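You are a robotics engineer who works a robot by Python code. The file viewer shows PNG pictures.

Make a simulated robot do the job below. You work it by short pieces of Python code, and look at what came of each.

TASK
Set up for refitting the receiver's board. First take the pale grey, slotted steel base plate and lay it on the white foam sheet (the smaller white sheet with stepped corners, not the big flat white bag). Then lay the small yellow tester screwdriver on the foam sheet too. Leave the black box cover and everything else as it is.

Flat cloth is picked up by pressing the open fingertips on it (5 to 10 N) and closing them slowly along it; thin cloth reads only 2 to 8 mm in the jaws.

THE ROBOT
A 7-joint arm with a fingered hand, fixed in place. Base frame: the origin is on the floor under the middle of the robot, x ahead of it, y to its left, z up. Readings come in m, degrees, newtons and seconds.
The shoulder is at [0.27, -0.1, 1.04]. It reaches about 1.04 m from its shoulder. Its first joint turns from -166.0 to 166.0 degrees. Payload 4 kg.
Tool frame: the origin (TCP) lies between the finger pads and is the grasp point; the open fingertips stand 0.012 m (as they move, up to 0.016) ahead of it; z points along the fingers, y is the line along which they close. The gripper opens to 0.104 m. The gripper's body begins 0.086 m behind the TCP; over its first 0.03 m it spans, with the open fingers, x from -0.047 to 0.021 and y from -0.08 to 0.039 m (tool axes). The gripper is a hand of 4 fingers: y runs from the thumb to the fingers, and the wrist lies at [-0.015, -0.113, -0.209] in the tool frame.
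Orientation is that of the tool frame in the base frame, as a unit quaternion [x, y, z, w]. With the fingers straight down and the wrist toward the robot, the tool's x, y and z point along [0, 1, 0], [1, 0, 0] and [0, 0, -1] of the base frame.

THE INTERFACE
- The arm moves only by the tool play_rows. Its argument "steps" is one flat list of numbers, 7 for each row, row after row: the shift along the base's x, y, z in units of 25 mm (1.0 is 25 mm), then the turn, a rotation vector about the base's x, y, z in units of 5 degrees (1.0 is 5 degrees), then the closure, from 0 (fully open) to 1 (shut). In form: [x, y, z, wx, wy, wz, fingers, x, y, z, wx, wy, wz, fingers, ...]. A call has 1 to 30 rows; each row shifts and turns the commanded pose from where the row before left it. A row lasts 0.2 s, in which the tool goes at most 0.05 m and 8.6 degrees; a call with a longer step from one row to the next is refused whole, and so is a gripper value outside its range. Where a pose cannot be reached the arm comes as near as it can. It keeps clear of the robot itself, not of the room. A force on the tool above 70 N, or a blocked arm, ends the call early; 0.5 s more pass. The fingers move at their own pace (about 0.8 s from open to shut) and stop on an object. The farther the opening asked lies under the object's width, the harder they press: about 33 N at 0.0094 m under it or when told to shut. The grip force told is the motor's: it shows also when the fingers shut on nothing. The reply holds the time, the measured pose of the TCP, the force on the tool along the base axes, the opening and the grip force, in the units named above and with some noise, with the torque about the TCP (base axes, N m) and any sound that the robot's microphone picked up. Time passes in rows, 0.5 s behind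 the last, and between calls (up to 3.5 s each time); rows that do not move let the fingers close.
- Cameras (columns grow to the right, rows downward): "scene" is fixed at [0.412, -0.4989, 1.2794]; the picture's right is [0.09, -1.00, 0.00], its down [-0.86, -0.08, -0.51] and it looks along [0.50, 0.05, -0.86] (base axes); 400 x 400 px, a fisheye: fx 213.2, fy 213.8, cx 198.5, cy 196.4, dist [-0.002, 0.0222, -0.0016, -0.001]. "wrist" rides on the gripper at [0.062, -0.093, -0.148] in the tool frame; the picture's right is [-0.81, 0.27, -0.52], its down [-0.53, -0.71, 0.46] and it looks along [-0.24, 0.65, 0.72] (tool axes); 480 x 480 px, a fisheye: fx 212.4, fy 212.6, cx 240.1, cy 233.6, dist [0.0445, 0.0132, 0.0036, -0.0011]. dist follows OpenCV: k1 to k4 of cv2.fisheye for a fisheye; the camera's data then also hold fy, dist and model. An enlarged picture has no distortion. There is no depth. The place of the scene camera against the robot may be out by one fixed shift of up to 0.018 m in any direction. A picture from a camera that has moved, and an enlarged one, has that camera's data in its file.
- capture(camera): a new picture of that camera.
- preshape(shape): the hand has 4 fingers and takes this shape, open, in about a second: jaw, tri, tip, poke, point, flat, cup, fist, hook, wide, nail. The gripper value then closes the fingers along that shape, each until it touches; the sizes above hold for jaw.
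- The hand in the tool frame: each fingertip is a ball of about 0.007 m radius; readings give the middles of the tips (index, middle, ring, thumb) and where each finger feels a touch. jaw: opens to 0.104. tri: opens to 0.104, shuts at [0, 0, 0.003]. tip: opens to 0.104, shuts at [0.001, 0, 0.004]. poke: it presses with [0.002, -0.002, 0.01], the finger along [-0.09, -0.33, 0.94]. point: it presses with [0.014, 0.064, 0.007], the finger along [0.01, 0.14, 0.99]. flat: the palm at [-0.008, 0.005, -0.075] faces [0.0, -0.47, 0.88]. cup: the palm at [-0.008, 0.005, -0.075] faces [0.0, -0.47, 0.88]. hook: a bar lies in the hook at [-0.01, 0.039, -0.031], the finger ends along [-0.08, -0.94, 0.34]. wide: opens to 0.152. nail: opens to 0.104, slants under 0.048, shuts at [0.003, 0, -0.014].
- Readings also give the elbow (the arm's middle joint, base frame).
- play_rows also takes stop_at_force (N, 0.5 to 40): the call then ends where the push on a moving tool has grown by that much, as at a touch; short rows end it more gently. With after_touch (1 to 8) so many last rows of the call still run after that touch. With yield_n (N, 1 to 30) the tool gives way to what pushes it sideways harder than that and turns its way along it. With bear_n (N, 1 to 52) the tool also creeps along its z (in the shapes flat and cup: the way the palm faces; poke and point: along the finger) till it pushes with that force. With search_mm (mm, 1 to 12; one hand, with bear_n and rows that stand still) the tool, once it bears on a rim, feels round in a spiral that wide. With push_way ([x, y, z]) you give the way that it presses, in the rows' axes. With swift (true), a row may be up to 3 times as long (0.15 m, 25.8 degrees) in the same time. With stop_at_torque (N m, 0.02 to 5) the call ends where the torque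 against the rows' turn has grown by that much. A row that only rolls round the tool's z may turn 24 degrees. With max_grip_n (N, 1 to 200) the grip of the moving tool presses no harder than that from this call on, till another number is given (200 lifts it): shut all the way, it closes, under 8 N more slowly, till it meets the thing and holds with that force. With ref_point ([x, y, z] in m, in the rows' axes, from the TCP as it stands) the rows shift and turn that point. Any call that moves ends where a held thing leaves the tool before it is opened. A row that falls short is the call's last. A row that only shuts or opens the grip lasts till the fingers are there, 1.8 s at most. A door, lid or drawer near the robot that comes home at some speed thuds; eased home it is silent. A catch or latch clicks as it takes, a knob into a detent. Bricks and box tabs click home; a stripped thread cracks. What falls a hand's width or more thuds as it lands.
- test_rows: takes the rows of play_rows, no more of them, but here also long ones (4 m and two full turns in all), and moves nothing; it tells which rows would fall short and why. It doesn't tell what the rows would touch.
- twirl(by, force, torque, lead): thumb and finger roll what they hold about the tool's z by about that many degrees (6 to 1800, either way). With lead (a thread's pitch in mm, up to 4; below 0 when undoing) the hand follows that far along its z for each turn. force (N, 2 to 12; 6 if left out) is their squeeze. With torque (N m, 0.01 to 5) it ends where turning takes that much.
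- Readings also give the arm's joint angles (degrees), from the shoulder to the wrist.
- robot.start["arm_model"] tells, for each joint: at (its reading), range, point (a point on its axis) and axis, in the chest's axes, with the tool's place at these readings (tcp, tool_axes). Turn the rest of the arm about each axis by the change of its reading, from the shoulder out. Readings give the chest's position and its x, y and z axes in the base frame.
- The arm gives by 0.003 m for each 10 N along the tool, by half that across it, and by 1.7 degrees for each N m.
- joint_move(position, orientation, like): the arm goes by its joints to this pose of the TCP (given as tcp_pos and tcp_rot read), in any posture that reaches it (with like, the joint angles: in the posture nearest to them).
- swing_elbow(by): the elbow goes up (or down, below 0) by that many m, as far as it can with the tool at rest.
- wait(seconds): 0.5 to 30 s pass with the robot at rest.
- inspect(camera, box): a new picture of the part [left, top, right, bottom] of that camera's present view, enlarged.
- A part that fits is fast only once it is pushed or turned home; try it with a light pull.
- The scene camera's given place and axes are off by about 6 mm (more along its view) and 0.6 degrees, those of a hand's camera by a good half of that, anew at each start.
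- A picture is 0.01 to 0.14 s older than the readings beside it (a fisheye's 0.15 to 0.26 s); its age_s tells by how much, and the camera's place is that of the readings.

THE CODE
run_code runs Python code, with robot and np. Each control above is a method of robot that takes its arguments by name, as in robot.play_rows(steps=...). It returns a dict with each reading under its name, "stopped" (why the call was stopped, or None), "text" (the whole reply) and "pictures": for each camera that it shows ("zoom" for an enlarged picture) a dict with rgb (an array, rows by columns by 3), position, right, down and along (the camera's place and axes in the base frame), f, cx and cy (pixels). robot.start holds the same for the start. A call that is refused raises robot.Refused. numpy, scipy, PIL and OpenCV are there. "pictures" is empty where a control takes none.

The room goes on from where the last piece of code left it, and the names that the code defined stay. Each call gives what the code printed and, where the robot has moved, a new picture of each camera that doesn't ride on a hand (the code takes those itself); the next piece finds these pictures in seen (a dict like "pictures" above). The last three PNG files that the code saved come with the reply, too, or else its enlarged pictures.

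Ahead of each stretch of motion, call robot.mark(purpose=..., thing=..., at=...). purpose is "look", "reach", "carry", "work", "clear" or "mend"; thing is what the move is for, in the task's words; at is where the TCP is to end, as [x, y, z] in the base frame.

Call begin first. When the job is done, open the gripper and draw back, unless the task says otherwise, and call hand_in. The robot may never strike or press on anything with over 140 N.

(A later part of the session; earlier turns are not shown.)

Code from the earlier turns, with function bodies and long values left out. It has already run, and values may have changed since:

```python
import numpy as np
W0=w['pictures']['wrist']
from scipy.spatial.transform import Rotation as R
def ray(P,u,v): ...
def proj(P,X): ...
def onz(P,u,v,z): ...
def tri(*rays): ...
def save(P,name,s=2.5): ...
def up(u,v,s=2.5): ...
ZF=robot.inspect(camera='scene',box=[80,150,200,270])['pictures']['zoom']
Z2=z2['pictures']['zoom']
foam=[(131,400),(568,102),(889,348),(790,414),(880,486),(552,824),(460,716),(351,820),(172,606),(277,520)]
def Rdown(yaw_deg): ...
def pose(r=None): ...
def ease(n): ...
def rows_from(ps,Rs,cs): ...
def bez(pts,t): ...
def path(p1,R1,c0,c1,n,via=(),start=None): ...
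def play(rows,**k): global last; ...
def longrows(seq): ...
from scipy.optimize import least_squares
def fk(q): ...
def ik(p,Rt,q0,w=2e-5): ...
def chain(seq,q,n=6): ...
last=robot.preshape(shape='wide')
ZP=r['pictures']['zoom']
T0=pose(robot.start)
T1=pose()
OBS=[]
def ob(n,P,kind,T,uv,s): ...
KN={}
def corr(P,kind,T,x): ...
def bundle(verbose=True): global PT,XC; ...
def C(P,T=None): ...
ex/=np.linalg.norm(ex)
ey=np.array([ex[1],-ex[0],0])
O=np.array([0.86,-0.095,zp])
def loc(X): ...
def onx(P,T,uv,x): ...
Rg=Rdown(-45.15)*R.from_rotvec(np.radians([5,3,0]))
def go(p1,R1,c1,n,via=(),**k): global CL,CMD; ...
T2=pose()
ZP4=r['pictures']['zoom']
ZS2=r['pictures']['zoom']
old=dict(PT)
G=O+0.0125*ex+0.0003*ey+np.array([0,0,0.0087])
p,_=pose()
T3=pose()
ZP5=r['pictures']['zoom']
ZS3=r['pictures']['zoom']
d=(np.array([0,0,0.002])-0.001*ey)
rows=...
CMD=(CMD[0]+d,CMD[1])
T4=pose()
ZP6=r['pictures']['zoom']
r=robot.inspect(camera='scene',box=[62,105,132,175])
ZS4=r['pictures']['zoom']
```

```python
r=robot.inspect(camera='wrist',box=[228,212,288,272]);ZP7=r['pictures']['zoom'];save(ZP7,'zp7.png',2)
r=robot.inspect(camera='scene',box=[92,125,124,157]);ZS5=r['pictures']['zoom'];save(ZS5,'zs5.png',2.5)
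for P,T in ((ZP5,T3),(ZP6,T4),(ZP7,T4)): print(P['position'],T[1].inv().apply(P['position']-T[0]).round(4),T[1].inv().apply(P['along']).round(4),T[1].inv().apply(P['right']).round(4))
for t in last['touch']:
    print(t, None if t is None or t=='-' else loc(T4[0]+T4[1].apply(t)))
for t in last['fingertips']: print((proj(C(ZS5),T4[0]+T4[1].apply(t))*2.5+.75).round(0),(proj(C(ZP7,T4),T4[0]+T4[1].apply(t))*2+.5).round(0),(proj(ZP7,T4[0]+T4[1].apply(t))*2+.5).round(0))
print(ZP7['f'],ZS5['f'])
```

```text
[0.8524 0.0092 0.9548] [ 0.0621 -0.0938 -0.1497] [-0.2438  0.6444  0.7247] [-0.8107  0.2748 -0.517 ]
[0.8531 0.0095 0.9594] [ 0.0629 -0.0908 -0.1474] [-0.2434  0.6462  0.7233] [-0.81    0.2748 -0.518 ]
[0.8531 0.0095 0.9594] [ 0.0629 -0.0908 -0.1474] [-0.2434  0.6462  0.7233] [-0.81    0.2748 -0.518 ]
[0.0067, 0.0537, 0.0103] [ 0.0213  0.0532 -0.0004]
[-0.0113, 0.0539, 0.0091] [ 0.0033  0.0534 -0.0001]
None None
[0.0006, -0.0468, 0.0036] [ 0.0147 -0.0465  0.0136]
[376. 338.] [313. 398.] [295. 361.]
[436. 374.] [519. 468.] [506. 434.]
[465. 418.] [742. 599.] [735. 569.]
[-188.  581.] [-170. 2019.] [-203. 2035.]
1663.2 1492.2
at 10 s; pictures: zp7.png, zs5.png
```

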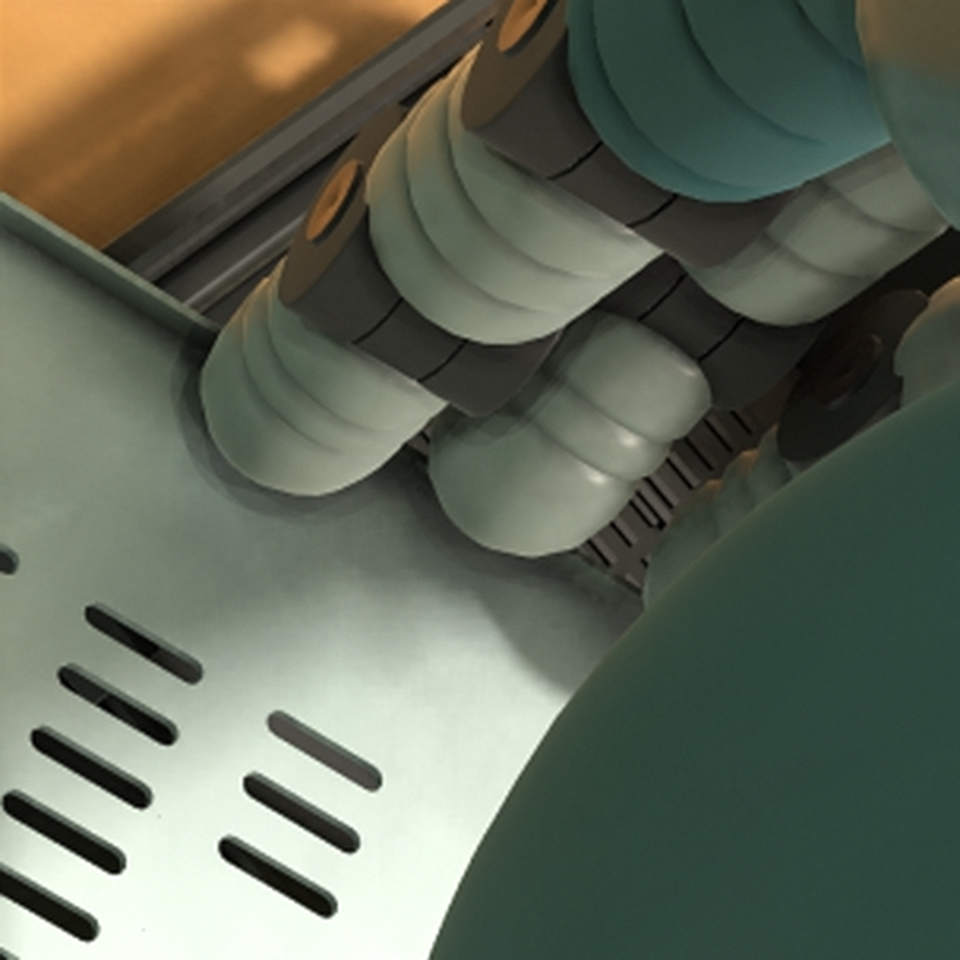

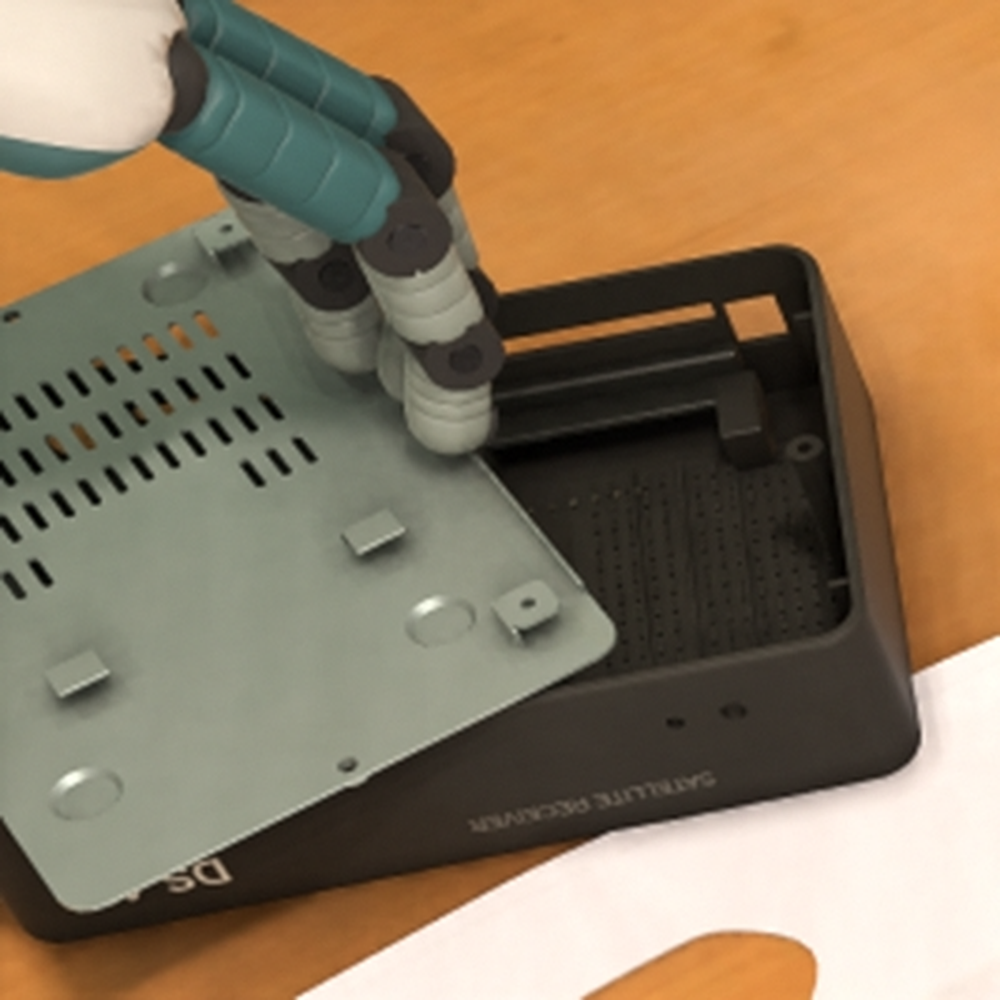

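```python
camT=np.array([0.0625,-0.0924,-0.1482])
def Tfix(P,T):
    return (0.25*T[0]+0.75*(P['position']-T[1].apply(camT)),T[1])
for T,P in ((T0,W0),(T1,ZP),(T2,ZP4),(T3,ZP5),(T4,ZP6)):
    n=Tfix(P,T);print(T[0],n[0].round(4))
F0_,F1_,F2_,F3_,F4_=[Tfix(P,T) for T,P in ((T0,W0),(T1,ZP),(T2,ZP4),(T3,ZP5),(T4,ZP6))]
# known fingertips from the de-noised poses
for tag,To,Tn in (('0',T0,F0_),('1',T1,F1_),('2',T2,F2_)):
    for n in list(KN):
        if n.endswith(tag): KN[n]=KN[n]-To[0]+Tn[0]
for i,n in enumerate(['idx4','mid4','ring4','th4']): KN[n]=F4_[0]+F4_[1].apply(last['fingertips'][i])
ob('idx4',ZP7,'w',T4,(312,392),2);ob('mid4',ZP7,'w',T4,(528,464),2)
ob('idx4',ZS5,'s',None,(347,333),2.5);ob('ring4',ZS5,'s',None,(450,413),2.5);ob('th4',ZS4,'s',None,(293,607),2.5)
for n,b in [('h1',(331,347)),('t1',(473,201)),('dA',(275,563)),('dB',(447,264)),('s1',(383,547)),('s2',(509,302)),('s3',(596,657)),('s4',(686,406))]:
    ob(n,ZP5,'w',T3,b,2)
touch=[F4_[0]+F4_[1].apply(t) for t in last['touch'] if t is not None];print(np.round(touch,4))
PRI={n:(np.mean([touch[0][2],touch[1][2]])-0.003,0.0015) for n in ('h1','s1','s2','s3','s4')}
def bundle(verbose=True):
    global XC,PT
    names=sorted({o[0] for o in OBS if o[0] not in KN})
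    X0=np.array([tri(*[ray(o[1],*o[4]) for o in OBS if o[0]==n])[0] for n in names])
    def f(x):
        pts=dict(zip(names,x[12:].reshape(-1,3)));pts.update(KN);res=[]
        for n,P,k,T,uv in OBS:
            o,d=ray(corr(P,k,T,x),*uv);v=pts[n]-o;L=np.linalg.norm(v)
            sg=0.0004+0.001*L+(0.001 if n in KN else 0)
            res+=list(np.cross(v,d)/sg)
        return np.r_[res,[(pts[n][2]-a)/b for n,(a,b) in PRI.items()],x[0:3]/0.012,x[3:6]/0.008,x[6:9]/0.0025,x[9:12]/0.005]
    s=least_squares(f,np.r_[np.zeros(12),X0.ravel()],loss='soft_l1',x_scale=0.01)
    XC=s.x[:12];PT=dict(zip(names,s.x[12:].reshape(-1,3)))
    print('scene',XC[:3].round(4),np.degrees(XC[3:6]).round(2),'wrist',XC[6:9].round(4),np.degrees(XC[9:12]).round(2))
    rr=np.linalg.norm(s.fun[:3*len(OBS)].reshape(-1,3),axis=1)
    if verbose:
        for i,n in enumerate(names):print(n,PT[n].round(4),[float(round(r,1)) for o,r in zip(OBS,rr) if o[0]==n])
        print([(o[0],o[2],float(round(r,1))) for o,r in zip(OBS,rr) if o[0] in KN])
bundle()
zp2=np.mean([PT[n][2] for n in PRI]);print(zp2)
c6,c7=C(ZP6,T4),C(ZP7,T4)
print('lip top',loc(onz(c7,*up(0,193,2),zp2+.003)),loc(onz(c7,*up(215,325,2),zp2+.003)),loc(onz(c7,*up(640,598,2),zp2+.003)))
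print('far wall outer',loc(onz(c7,*up(108,247,2),zp2-.001)),loc(onz(c7,*up(450,3,2),zp2-.001)),'inner',loc(onz(c7,*up(150,278,2),zp2-.001)),loc(onz(c7,*up(492,25,2),zp2-.001)))
print('flange base',loc(onz(c6,*up(185,612,2),zp2)),loc(onz(c6,*up(470,760,2),zp2)),'step',loc(onz(c6,*up(476,727,2),zp2+.017)))
print('tips',[loc(KN[n]) for n in ['idx4','mid4','ring4','th4']],'touch',[loc(t) for t in touch],'cmd',loc(CMD[0]),'tcp',loc(F4_[0]))
```

```text
[0.5896 0.1707 0.9549] [0.5904 0.1712 0.9549]
[ 0.8652 -0.0667  0.9058] [ 0.867  -0.0667  0.9072]
[ 0.8672 -0.086   0.8231] [ 0.868  -0.0861  0.8223]
[ 0.8708 -0.0862  0.7947] [ 0.8698 -0.0858  0.7959]
[ 0.8702 -0.0854  0.8024] [ 0.8712 -0.086   0.8018]
[[ 0.9136 -0.1182  0.7878]
 [ 0.901  -0.1311  0.788 ]
 [ 0.8386 -0.0522  0.8017]]
scene [-0.0101  0.0038 -0.0083] [-0.65  0.31 -0.6 ] wrist [ 0.0043  0.0019 -0.0056] [ 0.92 -0.04 -0.05]
F0 [ 0.6622 -0.1486  0.7565] [0.7, 0.4, 0.3]
F5 [ 0.517  -0.3457  0.7577] [0.2, 0.3, 0.3]
F6 [ 0.55   -0.3065  0.7578] [0.6, 1.2, 0.5]
F7 [ 0.5128 -0.2791  0.7584] [0.4, 0.7, 0.7]
F8 [ 0.5818 -0.1936  0.7575] [0.4, 0.7, 0.7]
F9 [ 0.617  -0.2207  0.7571] [0.8, 1.3, 0.6]
bag [ 0.3896 -0.3349  0.7562] [0.5, 1.0, 0.7]
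dA [ 0.8811 -0.0245  0.7858] [0.6, 0.3, 1.5, 1.6]
dB [ 0.9268 -0.0703  0.7851] [0.2, 0.4, 1.2, 1.5]
dC [ 0.8468 -0.1492  0.7874] [0.1, 0.1]
fltop [ 0.8769 -0.0113  0.8031] [0.1, 0.0]
h1 [ 0.9149 -0.0435  0.785 ] [0.1, 0.2, 1.4, 1.4]
nut [ 0.5979 -0.4215  0.7546] [0.3, 0.3]
post [ 0.8991 -0.1952  0.7818] [0.4, 0.3]
s1 [ 0.878  -0.0417  0.7855] [0.3, 0.4, 1.7, 1.4]
s2 [ 0.9164 -0.0802  0.7851] [0.2, 0.5, 1.4, 1.4]
s3 [ 0.8479 -0.0717  0.7859] [0.4, 0.6, 2.0, 1.3]
s4 [ 0.8864 -0.1102  0.7854] [0.3, 0.7, 1.8, 1.8]
t1 [ 0.9374 -0.0782  0.7895] [0.3, 0.7, 1.0, 1.5]
t2 [ 0.848  -0.1662  0.792 ] [0.4, 0.2]
ttip [ 0.379  -0.3498  0.7629] [0.3, 0.8, 0.7]
[('th1', 's', 1.0), ('ring1', 's', 0.8), ('mid0', 'w', 0.1), ('idx0', 'w', 0.2), ('th2', 's', 1.5), ('ring2', 's', 0.4), ('mid2', 'w', 0.2), ('idx2', 'w', 1.8), ('ring2', 'w', 0.5), ('idx4', 'w', 0.4), ('mid4', 'w', 0.3), ('idx4', 's', 1.7), ('ring4', 's', 0.7), ('th4', 's', 1.2)]
0.7854032195399283
lip top [ 0.0437  0.0546 -0.0004] [ 0.0265  0.0546 -0.0004] [-0.0093  0.0538 -0.0004]
far wall outer [ 0.0346  0.0585 -0.0044] [ 0.0183  0.0953 -0.0044] inner [ 0.031   0.0581 -0.0044] [ 0.0145  0.0957 -0.0044]
flange base [ 0.0731 -0.0447 -0.0034] [ 0.021  -0.0461 -0.0034] step [ 0.027  -0.0445  0.0136]
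tips [array([0.0193, 0.0502, 0.0044]), array([0.0038, 0.0543, 0.0043]), array([-0.0136,  0.0526,  0.0071]), array([ 0.0147, -0.0519,  0.0124])] touch [array([ 0.0217,  0.0543, -0.001 ]), array([ 0.0036,  0.0545, -0.0008]), array([ 0.015 , -0.0454,  0.0129])] cmd [0.012  0.0016 0.0079] tcp [0.0143 0.0015 0.013 ]
at 10 s; pictures: none, as the robot has not moved
```

```python
G2=CMD[0]-0.0015*ex+0.002*ey+np.array([0,0,-0.0065])
robot.mark(purpose='mend',thing='pale grey slotted steel base plate',at=G2.round(4).tolist())
p0=CMD[0];U=np.array([0,0,1.])
ps=[p0,p0+0.005*U,p0+0.007*U+0.001*ey,G2+0.0125*U,G2+0.008*U,G2+0.003*U,G2]
cs=[0.5,0.385,0.31,0.27,0.27,0.27,0.27]
rows=rows_from(ps,[Rg]*len(ps),cs)
r=play(rows);CMD=(G2,Rg);CL=0.27
T5=pose()
r=robot.inspect(camera='wrist',box=[228,205,288,265]);ZP8=r['pictures']['zoom'];save(ZP8,'zp8.png',2)
r=robot.inspect(camera='wrist',box=[130,180,300,350]);ZP9=r['pictures']['zoom'];save(ZP9,'zp9.png',2)
r=robot.inspect(camera='scene',box=[72,118,128,174]);ZS6=r['pictures']['zoom'];save(ZS6,'zs6.png',2.5)
F5_=Tfix(ZP8,T5);print([loc(F5_[0]+F5_[1].apply(t)) for t in last['fingertips']],loc(F5_[0]),loc(G2))
```

```text
clock: 12.0
tcp_pos: [0.8697, -0.087, 0.7927]
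tcp_rot: [0.923, 0.381, 0.008, -0.049]
force: [0.1, -0.9, 1.0]
torque: [-0.01, -0.03, -0.01]
gripper_width: 0.1079
gripper_force: 0.1
shape: wide
fingertips: [[0.0054, 0.0608, 0.0015], [-0.011, 0.0628, 0.0021], [-0.0281, 0.0635, -0.0011], [0.0009, -0.0627, -0.0001]]
touch: [[0.0066, 0.0511, -0.0004], -, -, -]
joint angles: [-22.5, 43.5, -20.2, 111.8, -64.4, 11.8, 118.1]
elbow: [0.57, 0.0093, 1.322]
joints allow a turn about the tool's z of: [160.0, -360.0]
chest position: [0.2725, -0.0, 1.0387]
chest axes: [[1.0, 0.0, -0.0019], [0.0, 1.0, 0.0005], [0.0019, -0.0005, 1.0]]
[array([ 0.0175,  0.0629, -0.0033]), array([ 0.0012,  0.0648, -0.0049]), array([-0.016 ,  0.0657, -0.0027]), array([ 0.0127, -0.0601,  0.0085])] [0.0119 0.0024 0.0031] [0.0105 0.0036 0.0014]
at 12 s; pictures: scene, zp8.png, zp9.png, zs6.png
```

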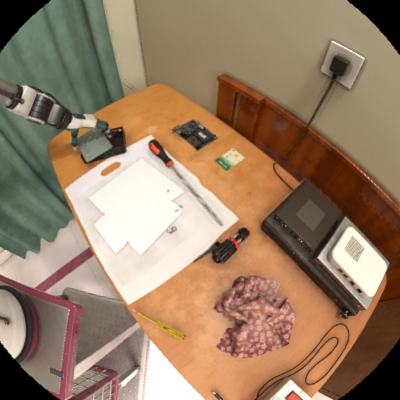

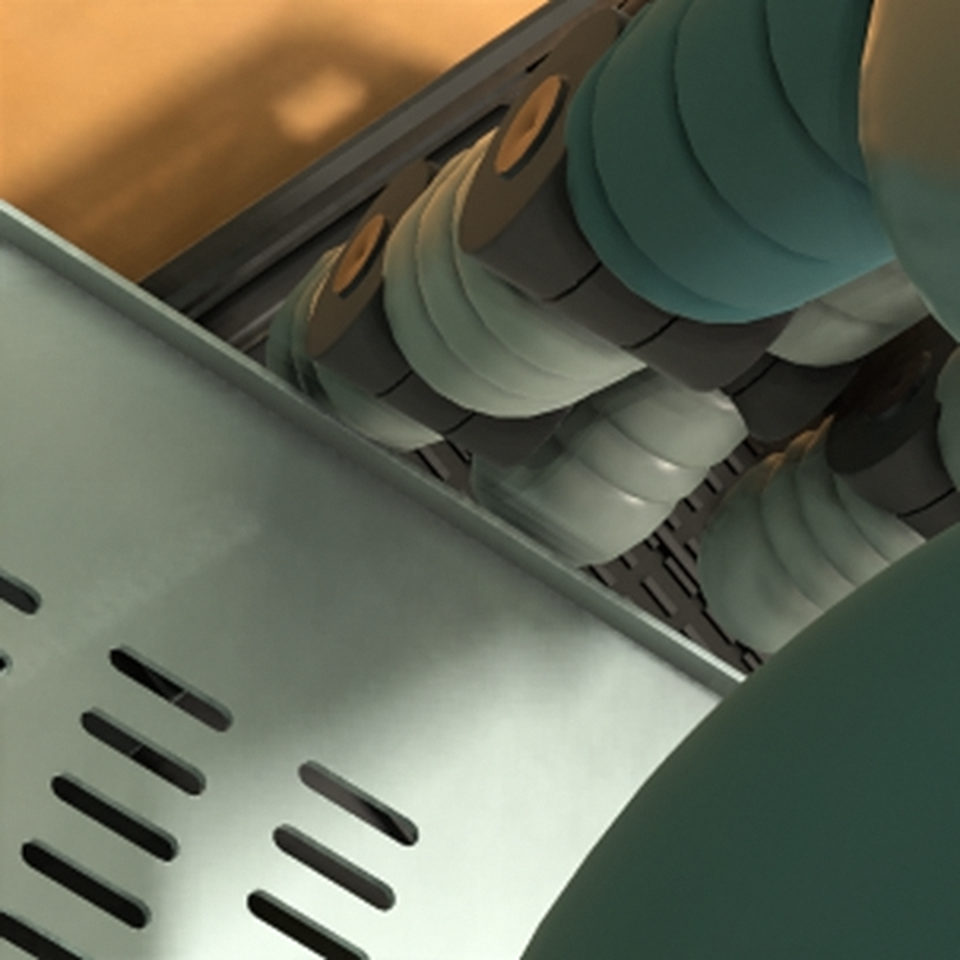

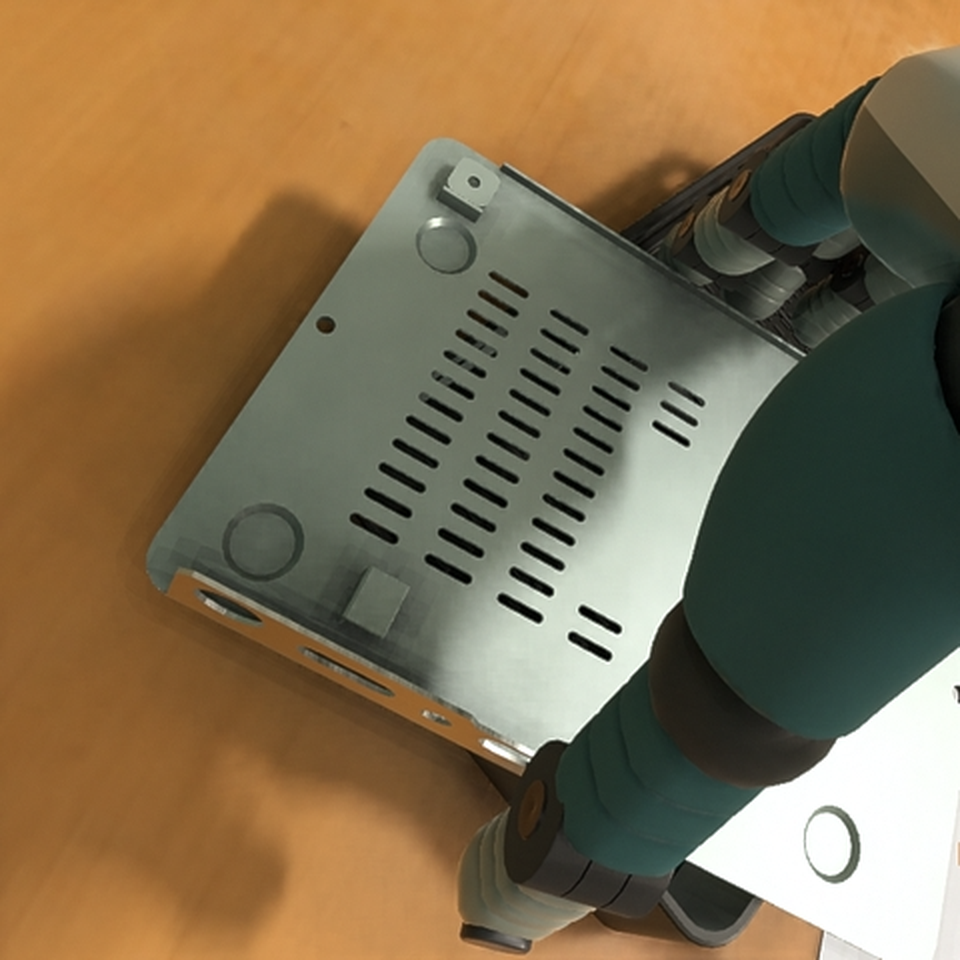

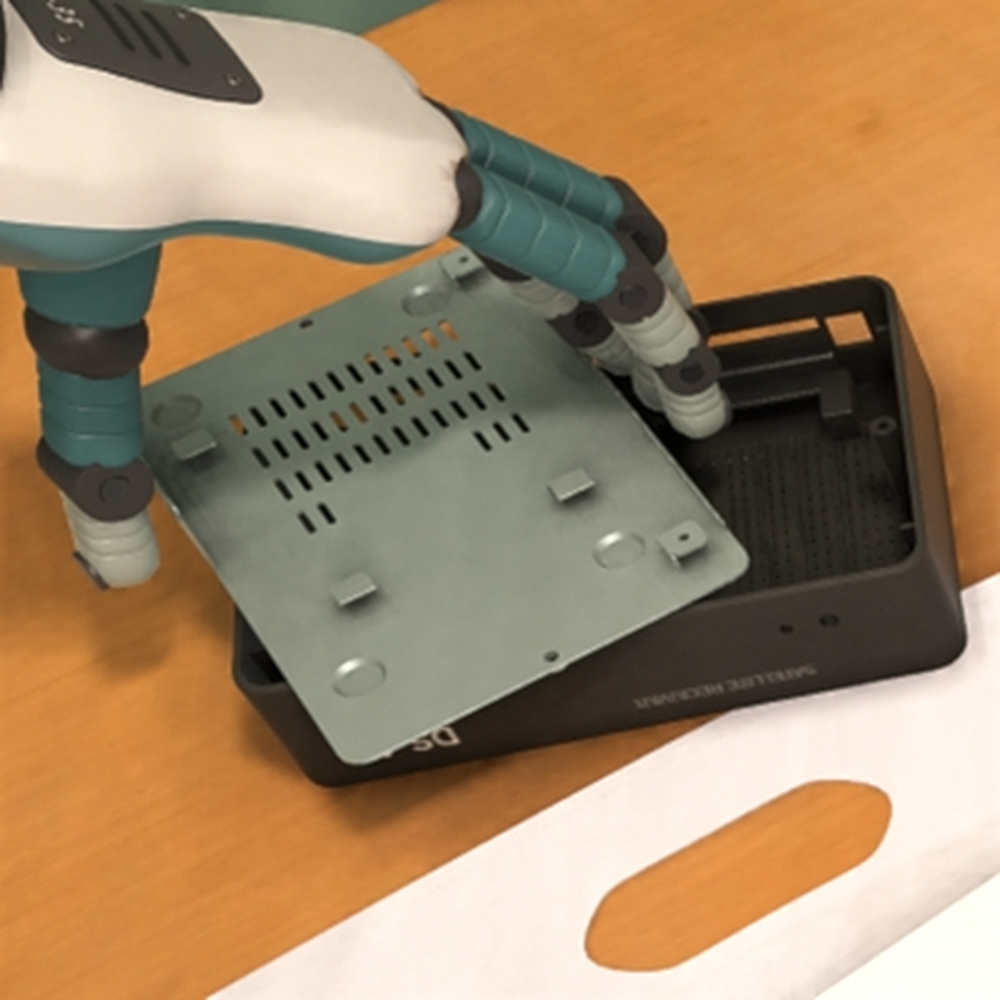

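```python
robot.mark(purpose='reach',thing='pale grey slotted steel base plate',at=(G2+0.002*ey).round(4).tolist())
d=0.002*ey
rows=[]
for i,c in enumerate([0.30,0.33,0.38,0.45,0.5]):
    rows+=list(d/0.025 if i<1 else np.zeros(3))+[0,0,0,c]
play([float(x) for x in rows],max_grip_n=12);CMD=(CMD[0]+d,CMD[1]);CL=0.5
T6=pose()
r=robot.inspect(camera='wrist',box=[130,180,300,350]);ZP10=r['pictures']['zoom'];save(ZP10,'zp10.png',2)
r=robot.inspect(camera='scene',box=[72,118,128,174]);ZS7=r['pictures']['zoom'];save(ZS7,'zs7.png',2.5)
F6_=Tfix(ZP10,T6);print([loc(F6_[0]+F6_[1].apply(t)) for t in last['fingertips']],loc(F6_[0]),[loc(F6_[0]+F6_[1].apply(t)) for t in last['touch'] if t is not None])
```

```text
clock: 13.6
tcp_pos: [0.8717, -0.0898, 0.794]
tcp_rot: [0.923, 0.382, 0.009, -0.048]
force: [1.2, -0.2, 5.6]
mean force: [0.08, 0.4, 3.25]
torque: [-0.07, -0.14, 0.0]
gripper_width: 0.0959
gripper_force: 11.7
shape: wide
fingertips: [[0.0059, 0.0537, 0.0038], [-0.011, 0.0537, 0.0041], [-0.0274, 0.0542, -0.0006], [-0.0005, -0.0589, 0.0015]]
touch: [[0.0061, 0.0485, 0.002], [-0.0111, 0.0491, 0.0047], [-0.0281, 0.0475, 0.0017], [0.0013, -0.0518, -0.0035]]
joint angles: [-22.6, 43.6, -20.5, 111.6, -64.5, 11.7, 118.3]
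elbow: [0.5687, 0.0095, 1.3211]
joints allow a turn about the tool's z of: [160.0, -360.0]
chest position: [0.2723, 0.0001, 1.0388]
chest axes: [[1.0, 0.0, -0.0018], [0.0, 1.0, 0.0004], [0.0018, -0.0004, 1.0]]
[array([ 0.0182,  0.0578, -0.0026]), array([ 0.0014,  0.0578, -0.0038]), array([-0.0152,  0.0587,  0.    ]), array([ 0.0113, -0.0542,  0.0086])] [0.0119 0.0046 0.0053] [array([ 0.0183,  0.0528, -0.0003]), array([ 0.0013,  0.0532, -0.004 ]), array([-0.0159,  0.0518, -0.0018]), array([ 0.0128, -0.0467,  0.0131])]
at 14 s; pictures: scene, zp10.png, zs7.png
```

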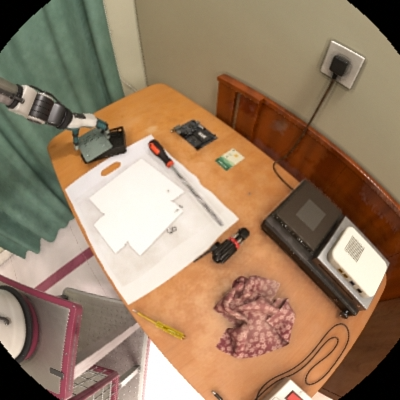

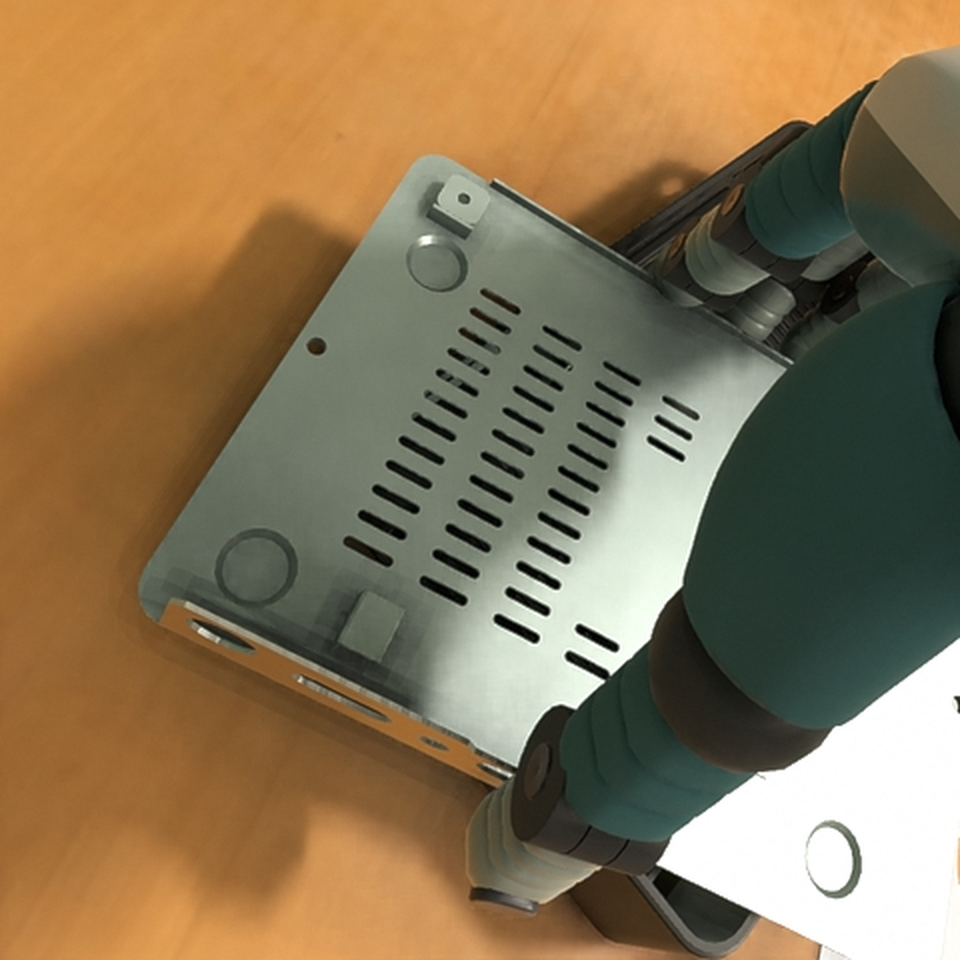

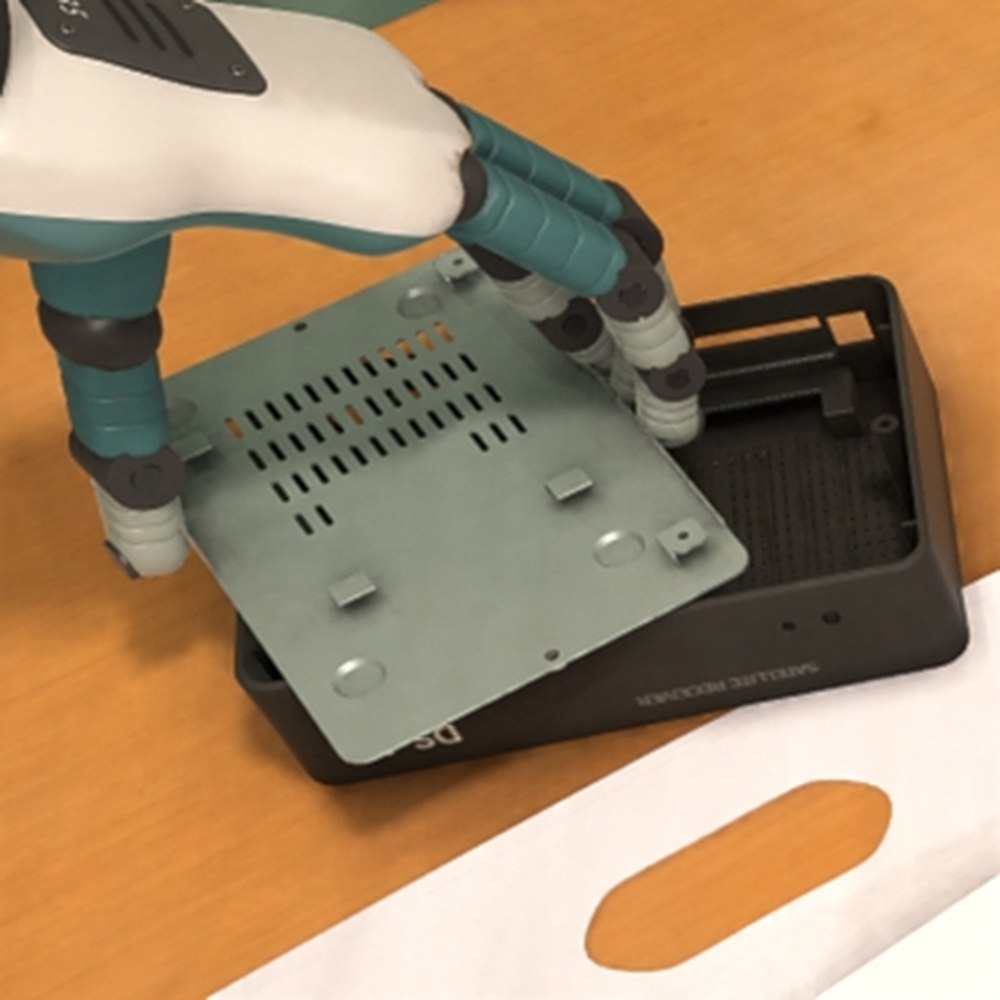

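```python
cZF=C(ZF)
for zf in (0.753,0.757):
    FO=np.array([onz(cZF,*up(*p),zf) for p in foam]);print(FO[[0,1,5]].round(4))
zf=0.755
FO=np.array([onz(cZF,*up(*p),zf) for p in foam])
eu=FO[1]-FO[0];eu/=np.linalg.norm(eu);ev=np.array([eu[1],-eu[0],0]);FOo=FO[0].copy()
def uv(X): return np.array([(X-FOo)@eu,(X-FOo)@ev]).round(3)
def UV(u,v,z): X=FOo+u*eu+v*ev;X[2]=z;return X
print(np.degrees(np.arctan2(eu[1],eu[0])),[uv(x) for x in FO]);print('screws',[uv(onz(cZF,*up(*p),zf)) for p in [(768,344),(833,485)]])
print('big driver',[uv(onz(cZF,*up(*p),zf+.012)) for p in [(640,45),(765,172),(1000,420)]])
yawP=np.degrees(np.arctan2(ev[1],ev[0]));print(yawP)
Rp=R.from_euler('z',yawP+45.15,degrees=True)*Rg
Pp=UV(0.098+0.008,0.072+0.0015,zf+0.016);print(Pp)
cZ2=C(Z2)
TS=[onz(cZ2,*p,0.759) for p in [(129,110),(210,160),(308,216)]];print(np.round(TS,4))
q=chain([(G2+[0,0,0.05],Rg),(Pp+[0,0,0.04],Rp),(Pp,Rp),(Pp+[0,0,.08],Rp),([0.345,-0.44,0.85],Rdown(-200)),([0.345,-0.44,0.75],Rdown(-200)),([0.345,-0.44,0.83],Rdown(-200)),(UV(0.10,0.18,0.76),Rdown(yawP))],last['joint angles'])
```

```text
[[ 0.6647 -0.1463  0.753 ]
 [ 0.8266 -0.282   0.753 ]
 [ 0.518  -0.3444  0.753 ]]
[[ 0.6627 -0.149   0.757 ]
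 [ 0.8233 -0.2836  0.757 ]
 [ 0.5171 -0.3456  0.757 ]]
-39.97043327038001 [array([0., 0.]), array([0.21, 0.  ]), array([0.222, 0.19 ]), array([0.175, 0.185]), array([0.178, 0.232]), array([0.015, 0.245]), array([0.015, 0.193]), array([-0.031,  0.196]), array([-0.033,  0.087]), array([0.012, 0.084])]
screws [array([0.19 , 0.155]), array([0.166, 0.219])]
big driver [array([0.248, 0.007]), array([0.24 , 0.097]), array([0.225, 0.248])]
-129.97043327038
[ 0.69773583 -0.27210886  0.771     ]
[[ 0.3786 -0.3489  0.759 ]
 [ 0.3554 -0.4084  0.759 ]
 [ 0.3314 -0.4754  0.759 ]]
[ 0.87001836 -0.09011411  0.8402    ] [-16.  37. -13. 112. -59.  18. 109.] 0.0 elbow [ 0.55 -0.03  1.35] wrist [ 0.78 -0.04  1.06]
[ 0.69773583 -0.27210886  0.811     ] [ -7.  39. -21. 119. -25.  40. 141.] 0.0 elbow [ 0.56 -0.08  1.35] wrist [ 0.74 -0.18  1.03]
[ 0.69773583 -0.27210886  0.771     ] [ -7.  44. -21. 119. -25.  36. 143.] 0.0 elbow [ 0.59 -0.07  1.32] wrist [ 0.74 -0.18  0.99]
[ 0.69773583 -0.27210886  0.851     ] [ -7.  34. -22. 119. -25.  45. 139.] 0.0 elbow [ 0.54 -0.08  1.37] wrist [ 0.74 -0.18  1.07]
[ 0.345 -0.44   0.85 ] [ 30.  34. -39. 130.  -8.  48. 138.] 0.0 elbow [ 0.49 -0.25  1.37] wrist [ 0.46 -0.46  1.06]
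[ 0.345 -0.44   0.75 ] [ 36.  48. -32. 129.  -3.  36. 139.] 0.0 elbow [ 0.53 -0.31  1.3 ] wrist [ 0.46 -0.46  0.96]
[ 0.345 -0.44   0.83 ] [ 32.  37. -37. 131.  -7.  45. 138.] 0.0 elbow [ 0.5  -0.27  1.36] wrist [ 0.46 -0.46  1.04]
[ 0.6247228  -0.34987356  0.76      ] [ -3.  47. -28. 124. -29.  30. 138.] 0.0 elbow [ 0.6 -0.1  1.3] wrist [ 0.69 -0.25  0.97]
at 14 s; pictures: none, as the robot has not moved
```

```python
def smooth(a,b,s): x=np.clip((s-a)/(b-a),0,1);return x*x*(3-2*x)
def arc(p1,R1,c1,n,via,rs=(0.1,0.95),cs=(0,1),dry=False,**k):
    global CMD,CL
    p0,R0=CMD;p1=np.array(p1,float);s=ease(n);rv=(R1*R0.inv()).as_rotvec()
    tt=np.linspace(0,1,300);cur=np.array([bez([p0,*via,p1],t) for t in tt])
    L=np.r_[0,np.cumsum(np.linalg.norm(np.diff(cur,axis=0),axis=1))]
    ps=[bez([p0,*via,p1],t) for t in np.interp(s*L[-1],L,tt)]
    tau=np.linspace(0,1,n+1)
    Rs=[R.from_rotvec(rv*t)*R0 for t in smooth(*rs,tau)]
    rows=rows_from(ps,Rs,CL+(c1-CL)*smooth(*cs,tau))
    a=np.array(rows).reshape(-1,7)
    if dry:
        print(np.round(ps,3));print('max step',np.linalg.norm(a[:,:3],axis=1).max()*.025,np.linalg.norm(a[:,3:6],axis=1).max()*5)
        print(robot.test_rows(steps=rows)['text']);return
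    r=play(rows,**k)
    CMD=(p1,R1) if not r['stopped'] else pose(r);CL=c1
    p,Rr=pose(r);print('err',(p-CMD[0]).round(4),np.degrees((Rr*CMD[1].inv()).as_rotvec()).round(2))
    return r
robot.mark(purpose='carry',thing='pale grey slotted steel base plate',at=Pp.round(4).tolist())
p0=CMD[0];H=Pp+0.016*U
via=[p0+0.07*U,p0+0.07*U,H+0.07*U,H+0.06*U]
arc(H,Rp,0.5,23,via,rs=(0.2,0.92))
T7=pose()
r=robot.inspect(camera='wrist',box=[130,180,300,350]);ZP11=r['pictures']['zoom'];save(ZP11,'zp11.png',2)
r=robot.inspect(camera='scene',box=[80,150,200,270]);ZS8=r['pictures']['zoom'];save(ZS8,'zs8.png',2.5)
W7=robot.capture(camera='wrist')['pictures']['wrist'];save(W7,'w7.png',2)
```

```text
clock: 15.4
tcp_pos: [0.865, -0.0951, 0.8312]
tcp_rot: [0.925, 0.377, 0.008, -0.05]
force: [-0.2, -0.3, -0.6]
torque: [-0.01, 0.05, 0.0]
gripper_width: 0.0786
gripper_force: 10.0
shape: wide
fingertips: [[0.0054, 0.0454, 0.0042], [-0.0105, 0.0461, 0.0035], [-0.0275, 0.0481, 0.0012], [0.0001, -0.0481, 0.0025]]
joint angles: [-18.3, 38.0, -15.5, 112.7, -60.3, 16.4, 111.0]
elbow: [0.5533, -0.0206, 1.3509]
joints allow a turn about the tool's z of: [160.0, -360.0]
chest position: [0.2724, -0.0001, 1.0387]
chest axes: [[1.0, -0.0001, -0.0018], [0.0001, 1.0, 0.0006], [0.0018, -0.0006, 1.0]]
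stopped in row 7: the held thing left the tool; the commanded pose is now the measured one
err [0. 0. 0.] [0. 0. 0.]
at 15 s; pictures: scene, zp11.png, zs8.png, w7.png
```

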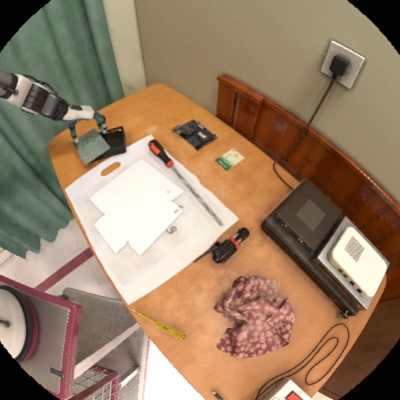

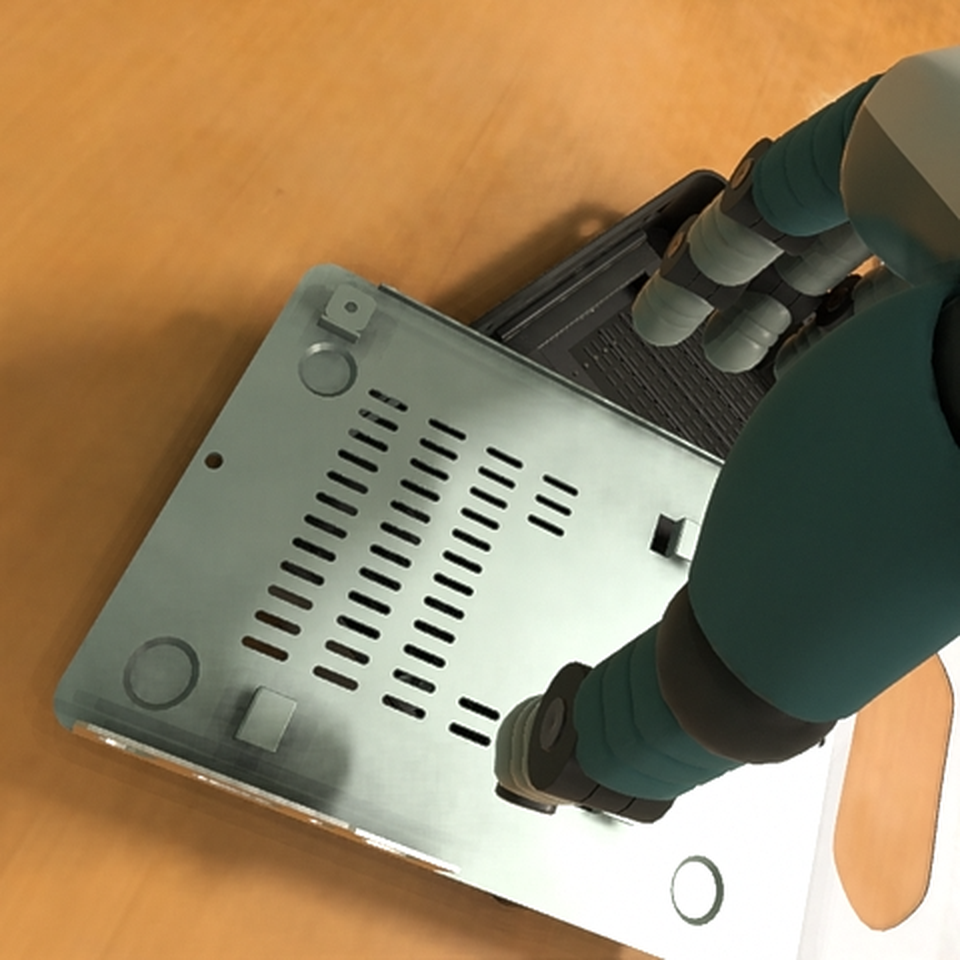

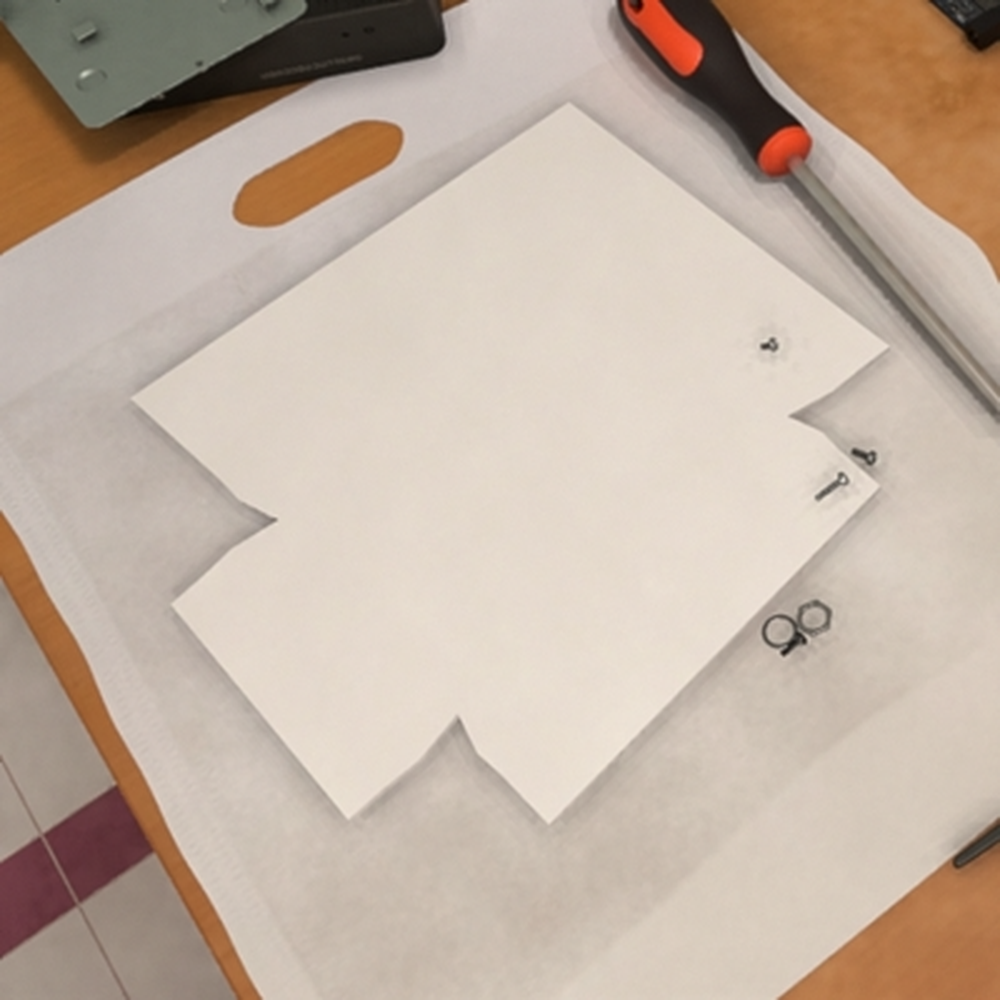

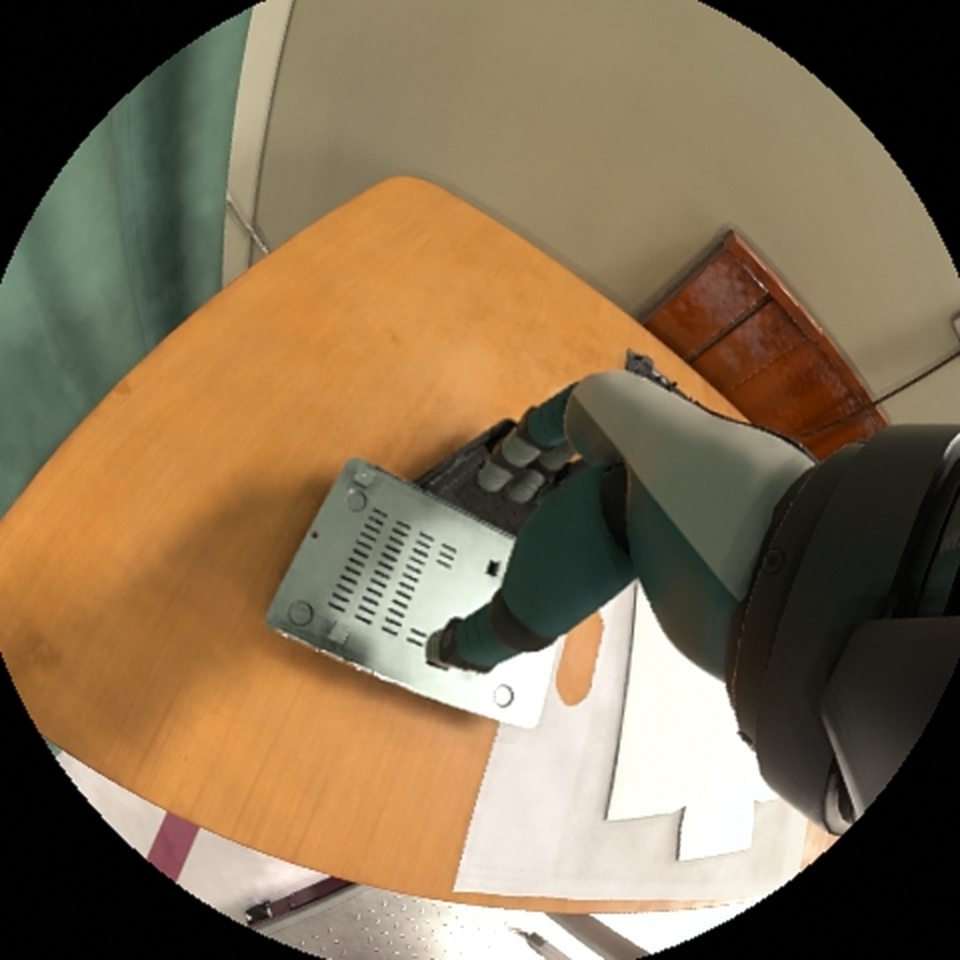

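```python
r=robot.inspect(camera='scene',box=[72,118,128,174]);ZS9=r['pictures']['zoom'];save(ZS9,'zs9.png',2.5)
r=robot.inspect(camera='wrist',box=[128,295,238,375]);ZP12=r['pictures']['zoom'];save(ZP12,'zp12.png',2)
print(ZP11['position'],ZP12['position'],T7[0],Tfix(ZP11,T7)[0])
c=C(ZP11,T7)
for n,b in [('h1',(214,460)),('dA',(162,673)),('dB',(327,369)),('s1',(265,648)),('s2',(388,400)),('s3',(470,733)),('s4',(560,485)),('dD',(697,890))]:
    print(n,loc(onz(c,*up(*b,2),zp2)),loc(PT[n]) if n in PT else '')
```

```text
[8.494e-01 5.000e-04 9.896e-01] [8.494e-01 5.000e-04 9.896e-01] [ 0.865  -0.0951  0.8312] [ 0.86558017 -0.09435753  0.83096931]
h1 [ 0.0736 -0.0115 -0.0034] [ 0.0752  0.0022 -0.0038]
dA [ 0.0614 -0.0488 -0.0034] [ 0.0647 -0.0351 -0.003 ]
dB [ 0.0642  0.0162 -0.0034] [ 0.0648  0.0296 -0.0037]
s1 [ 0.0476 -0.038  -0.0034] [ 0.0504 -0.0251 -0.0033]
s2 [ 0.0498  0.0166 -0.0034] [ 0.0505  0.0293 -0.0037]
s3 [ 0.0048 -0.0361 -0.0034] [ 0.0079 -0.0251 -0.0029]
s4 [ 0.0071  0.0184 -0.0034] [ 0.008   0.0294 -0.0034]
dD [-0.0518 -0.0444 -0.0034]
at 15 s; pictures: zs9.png, zp12.png
```

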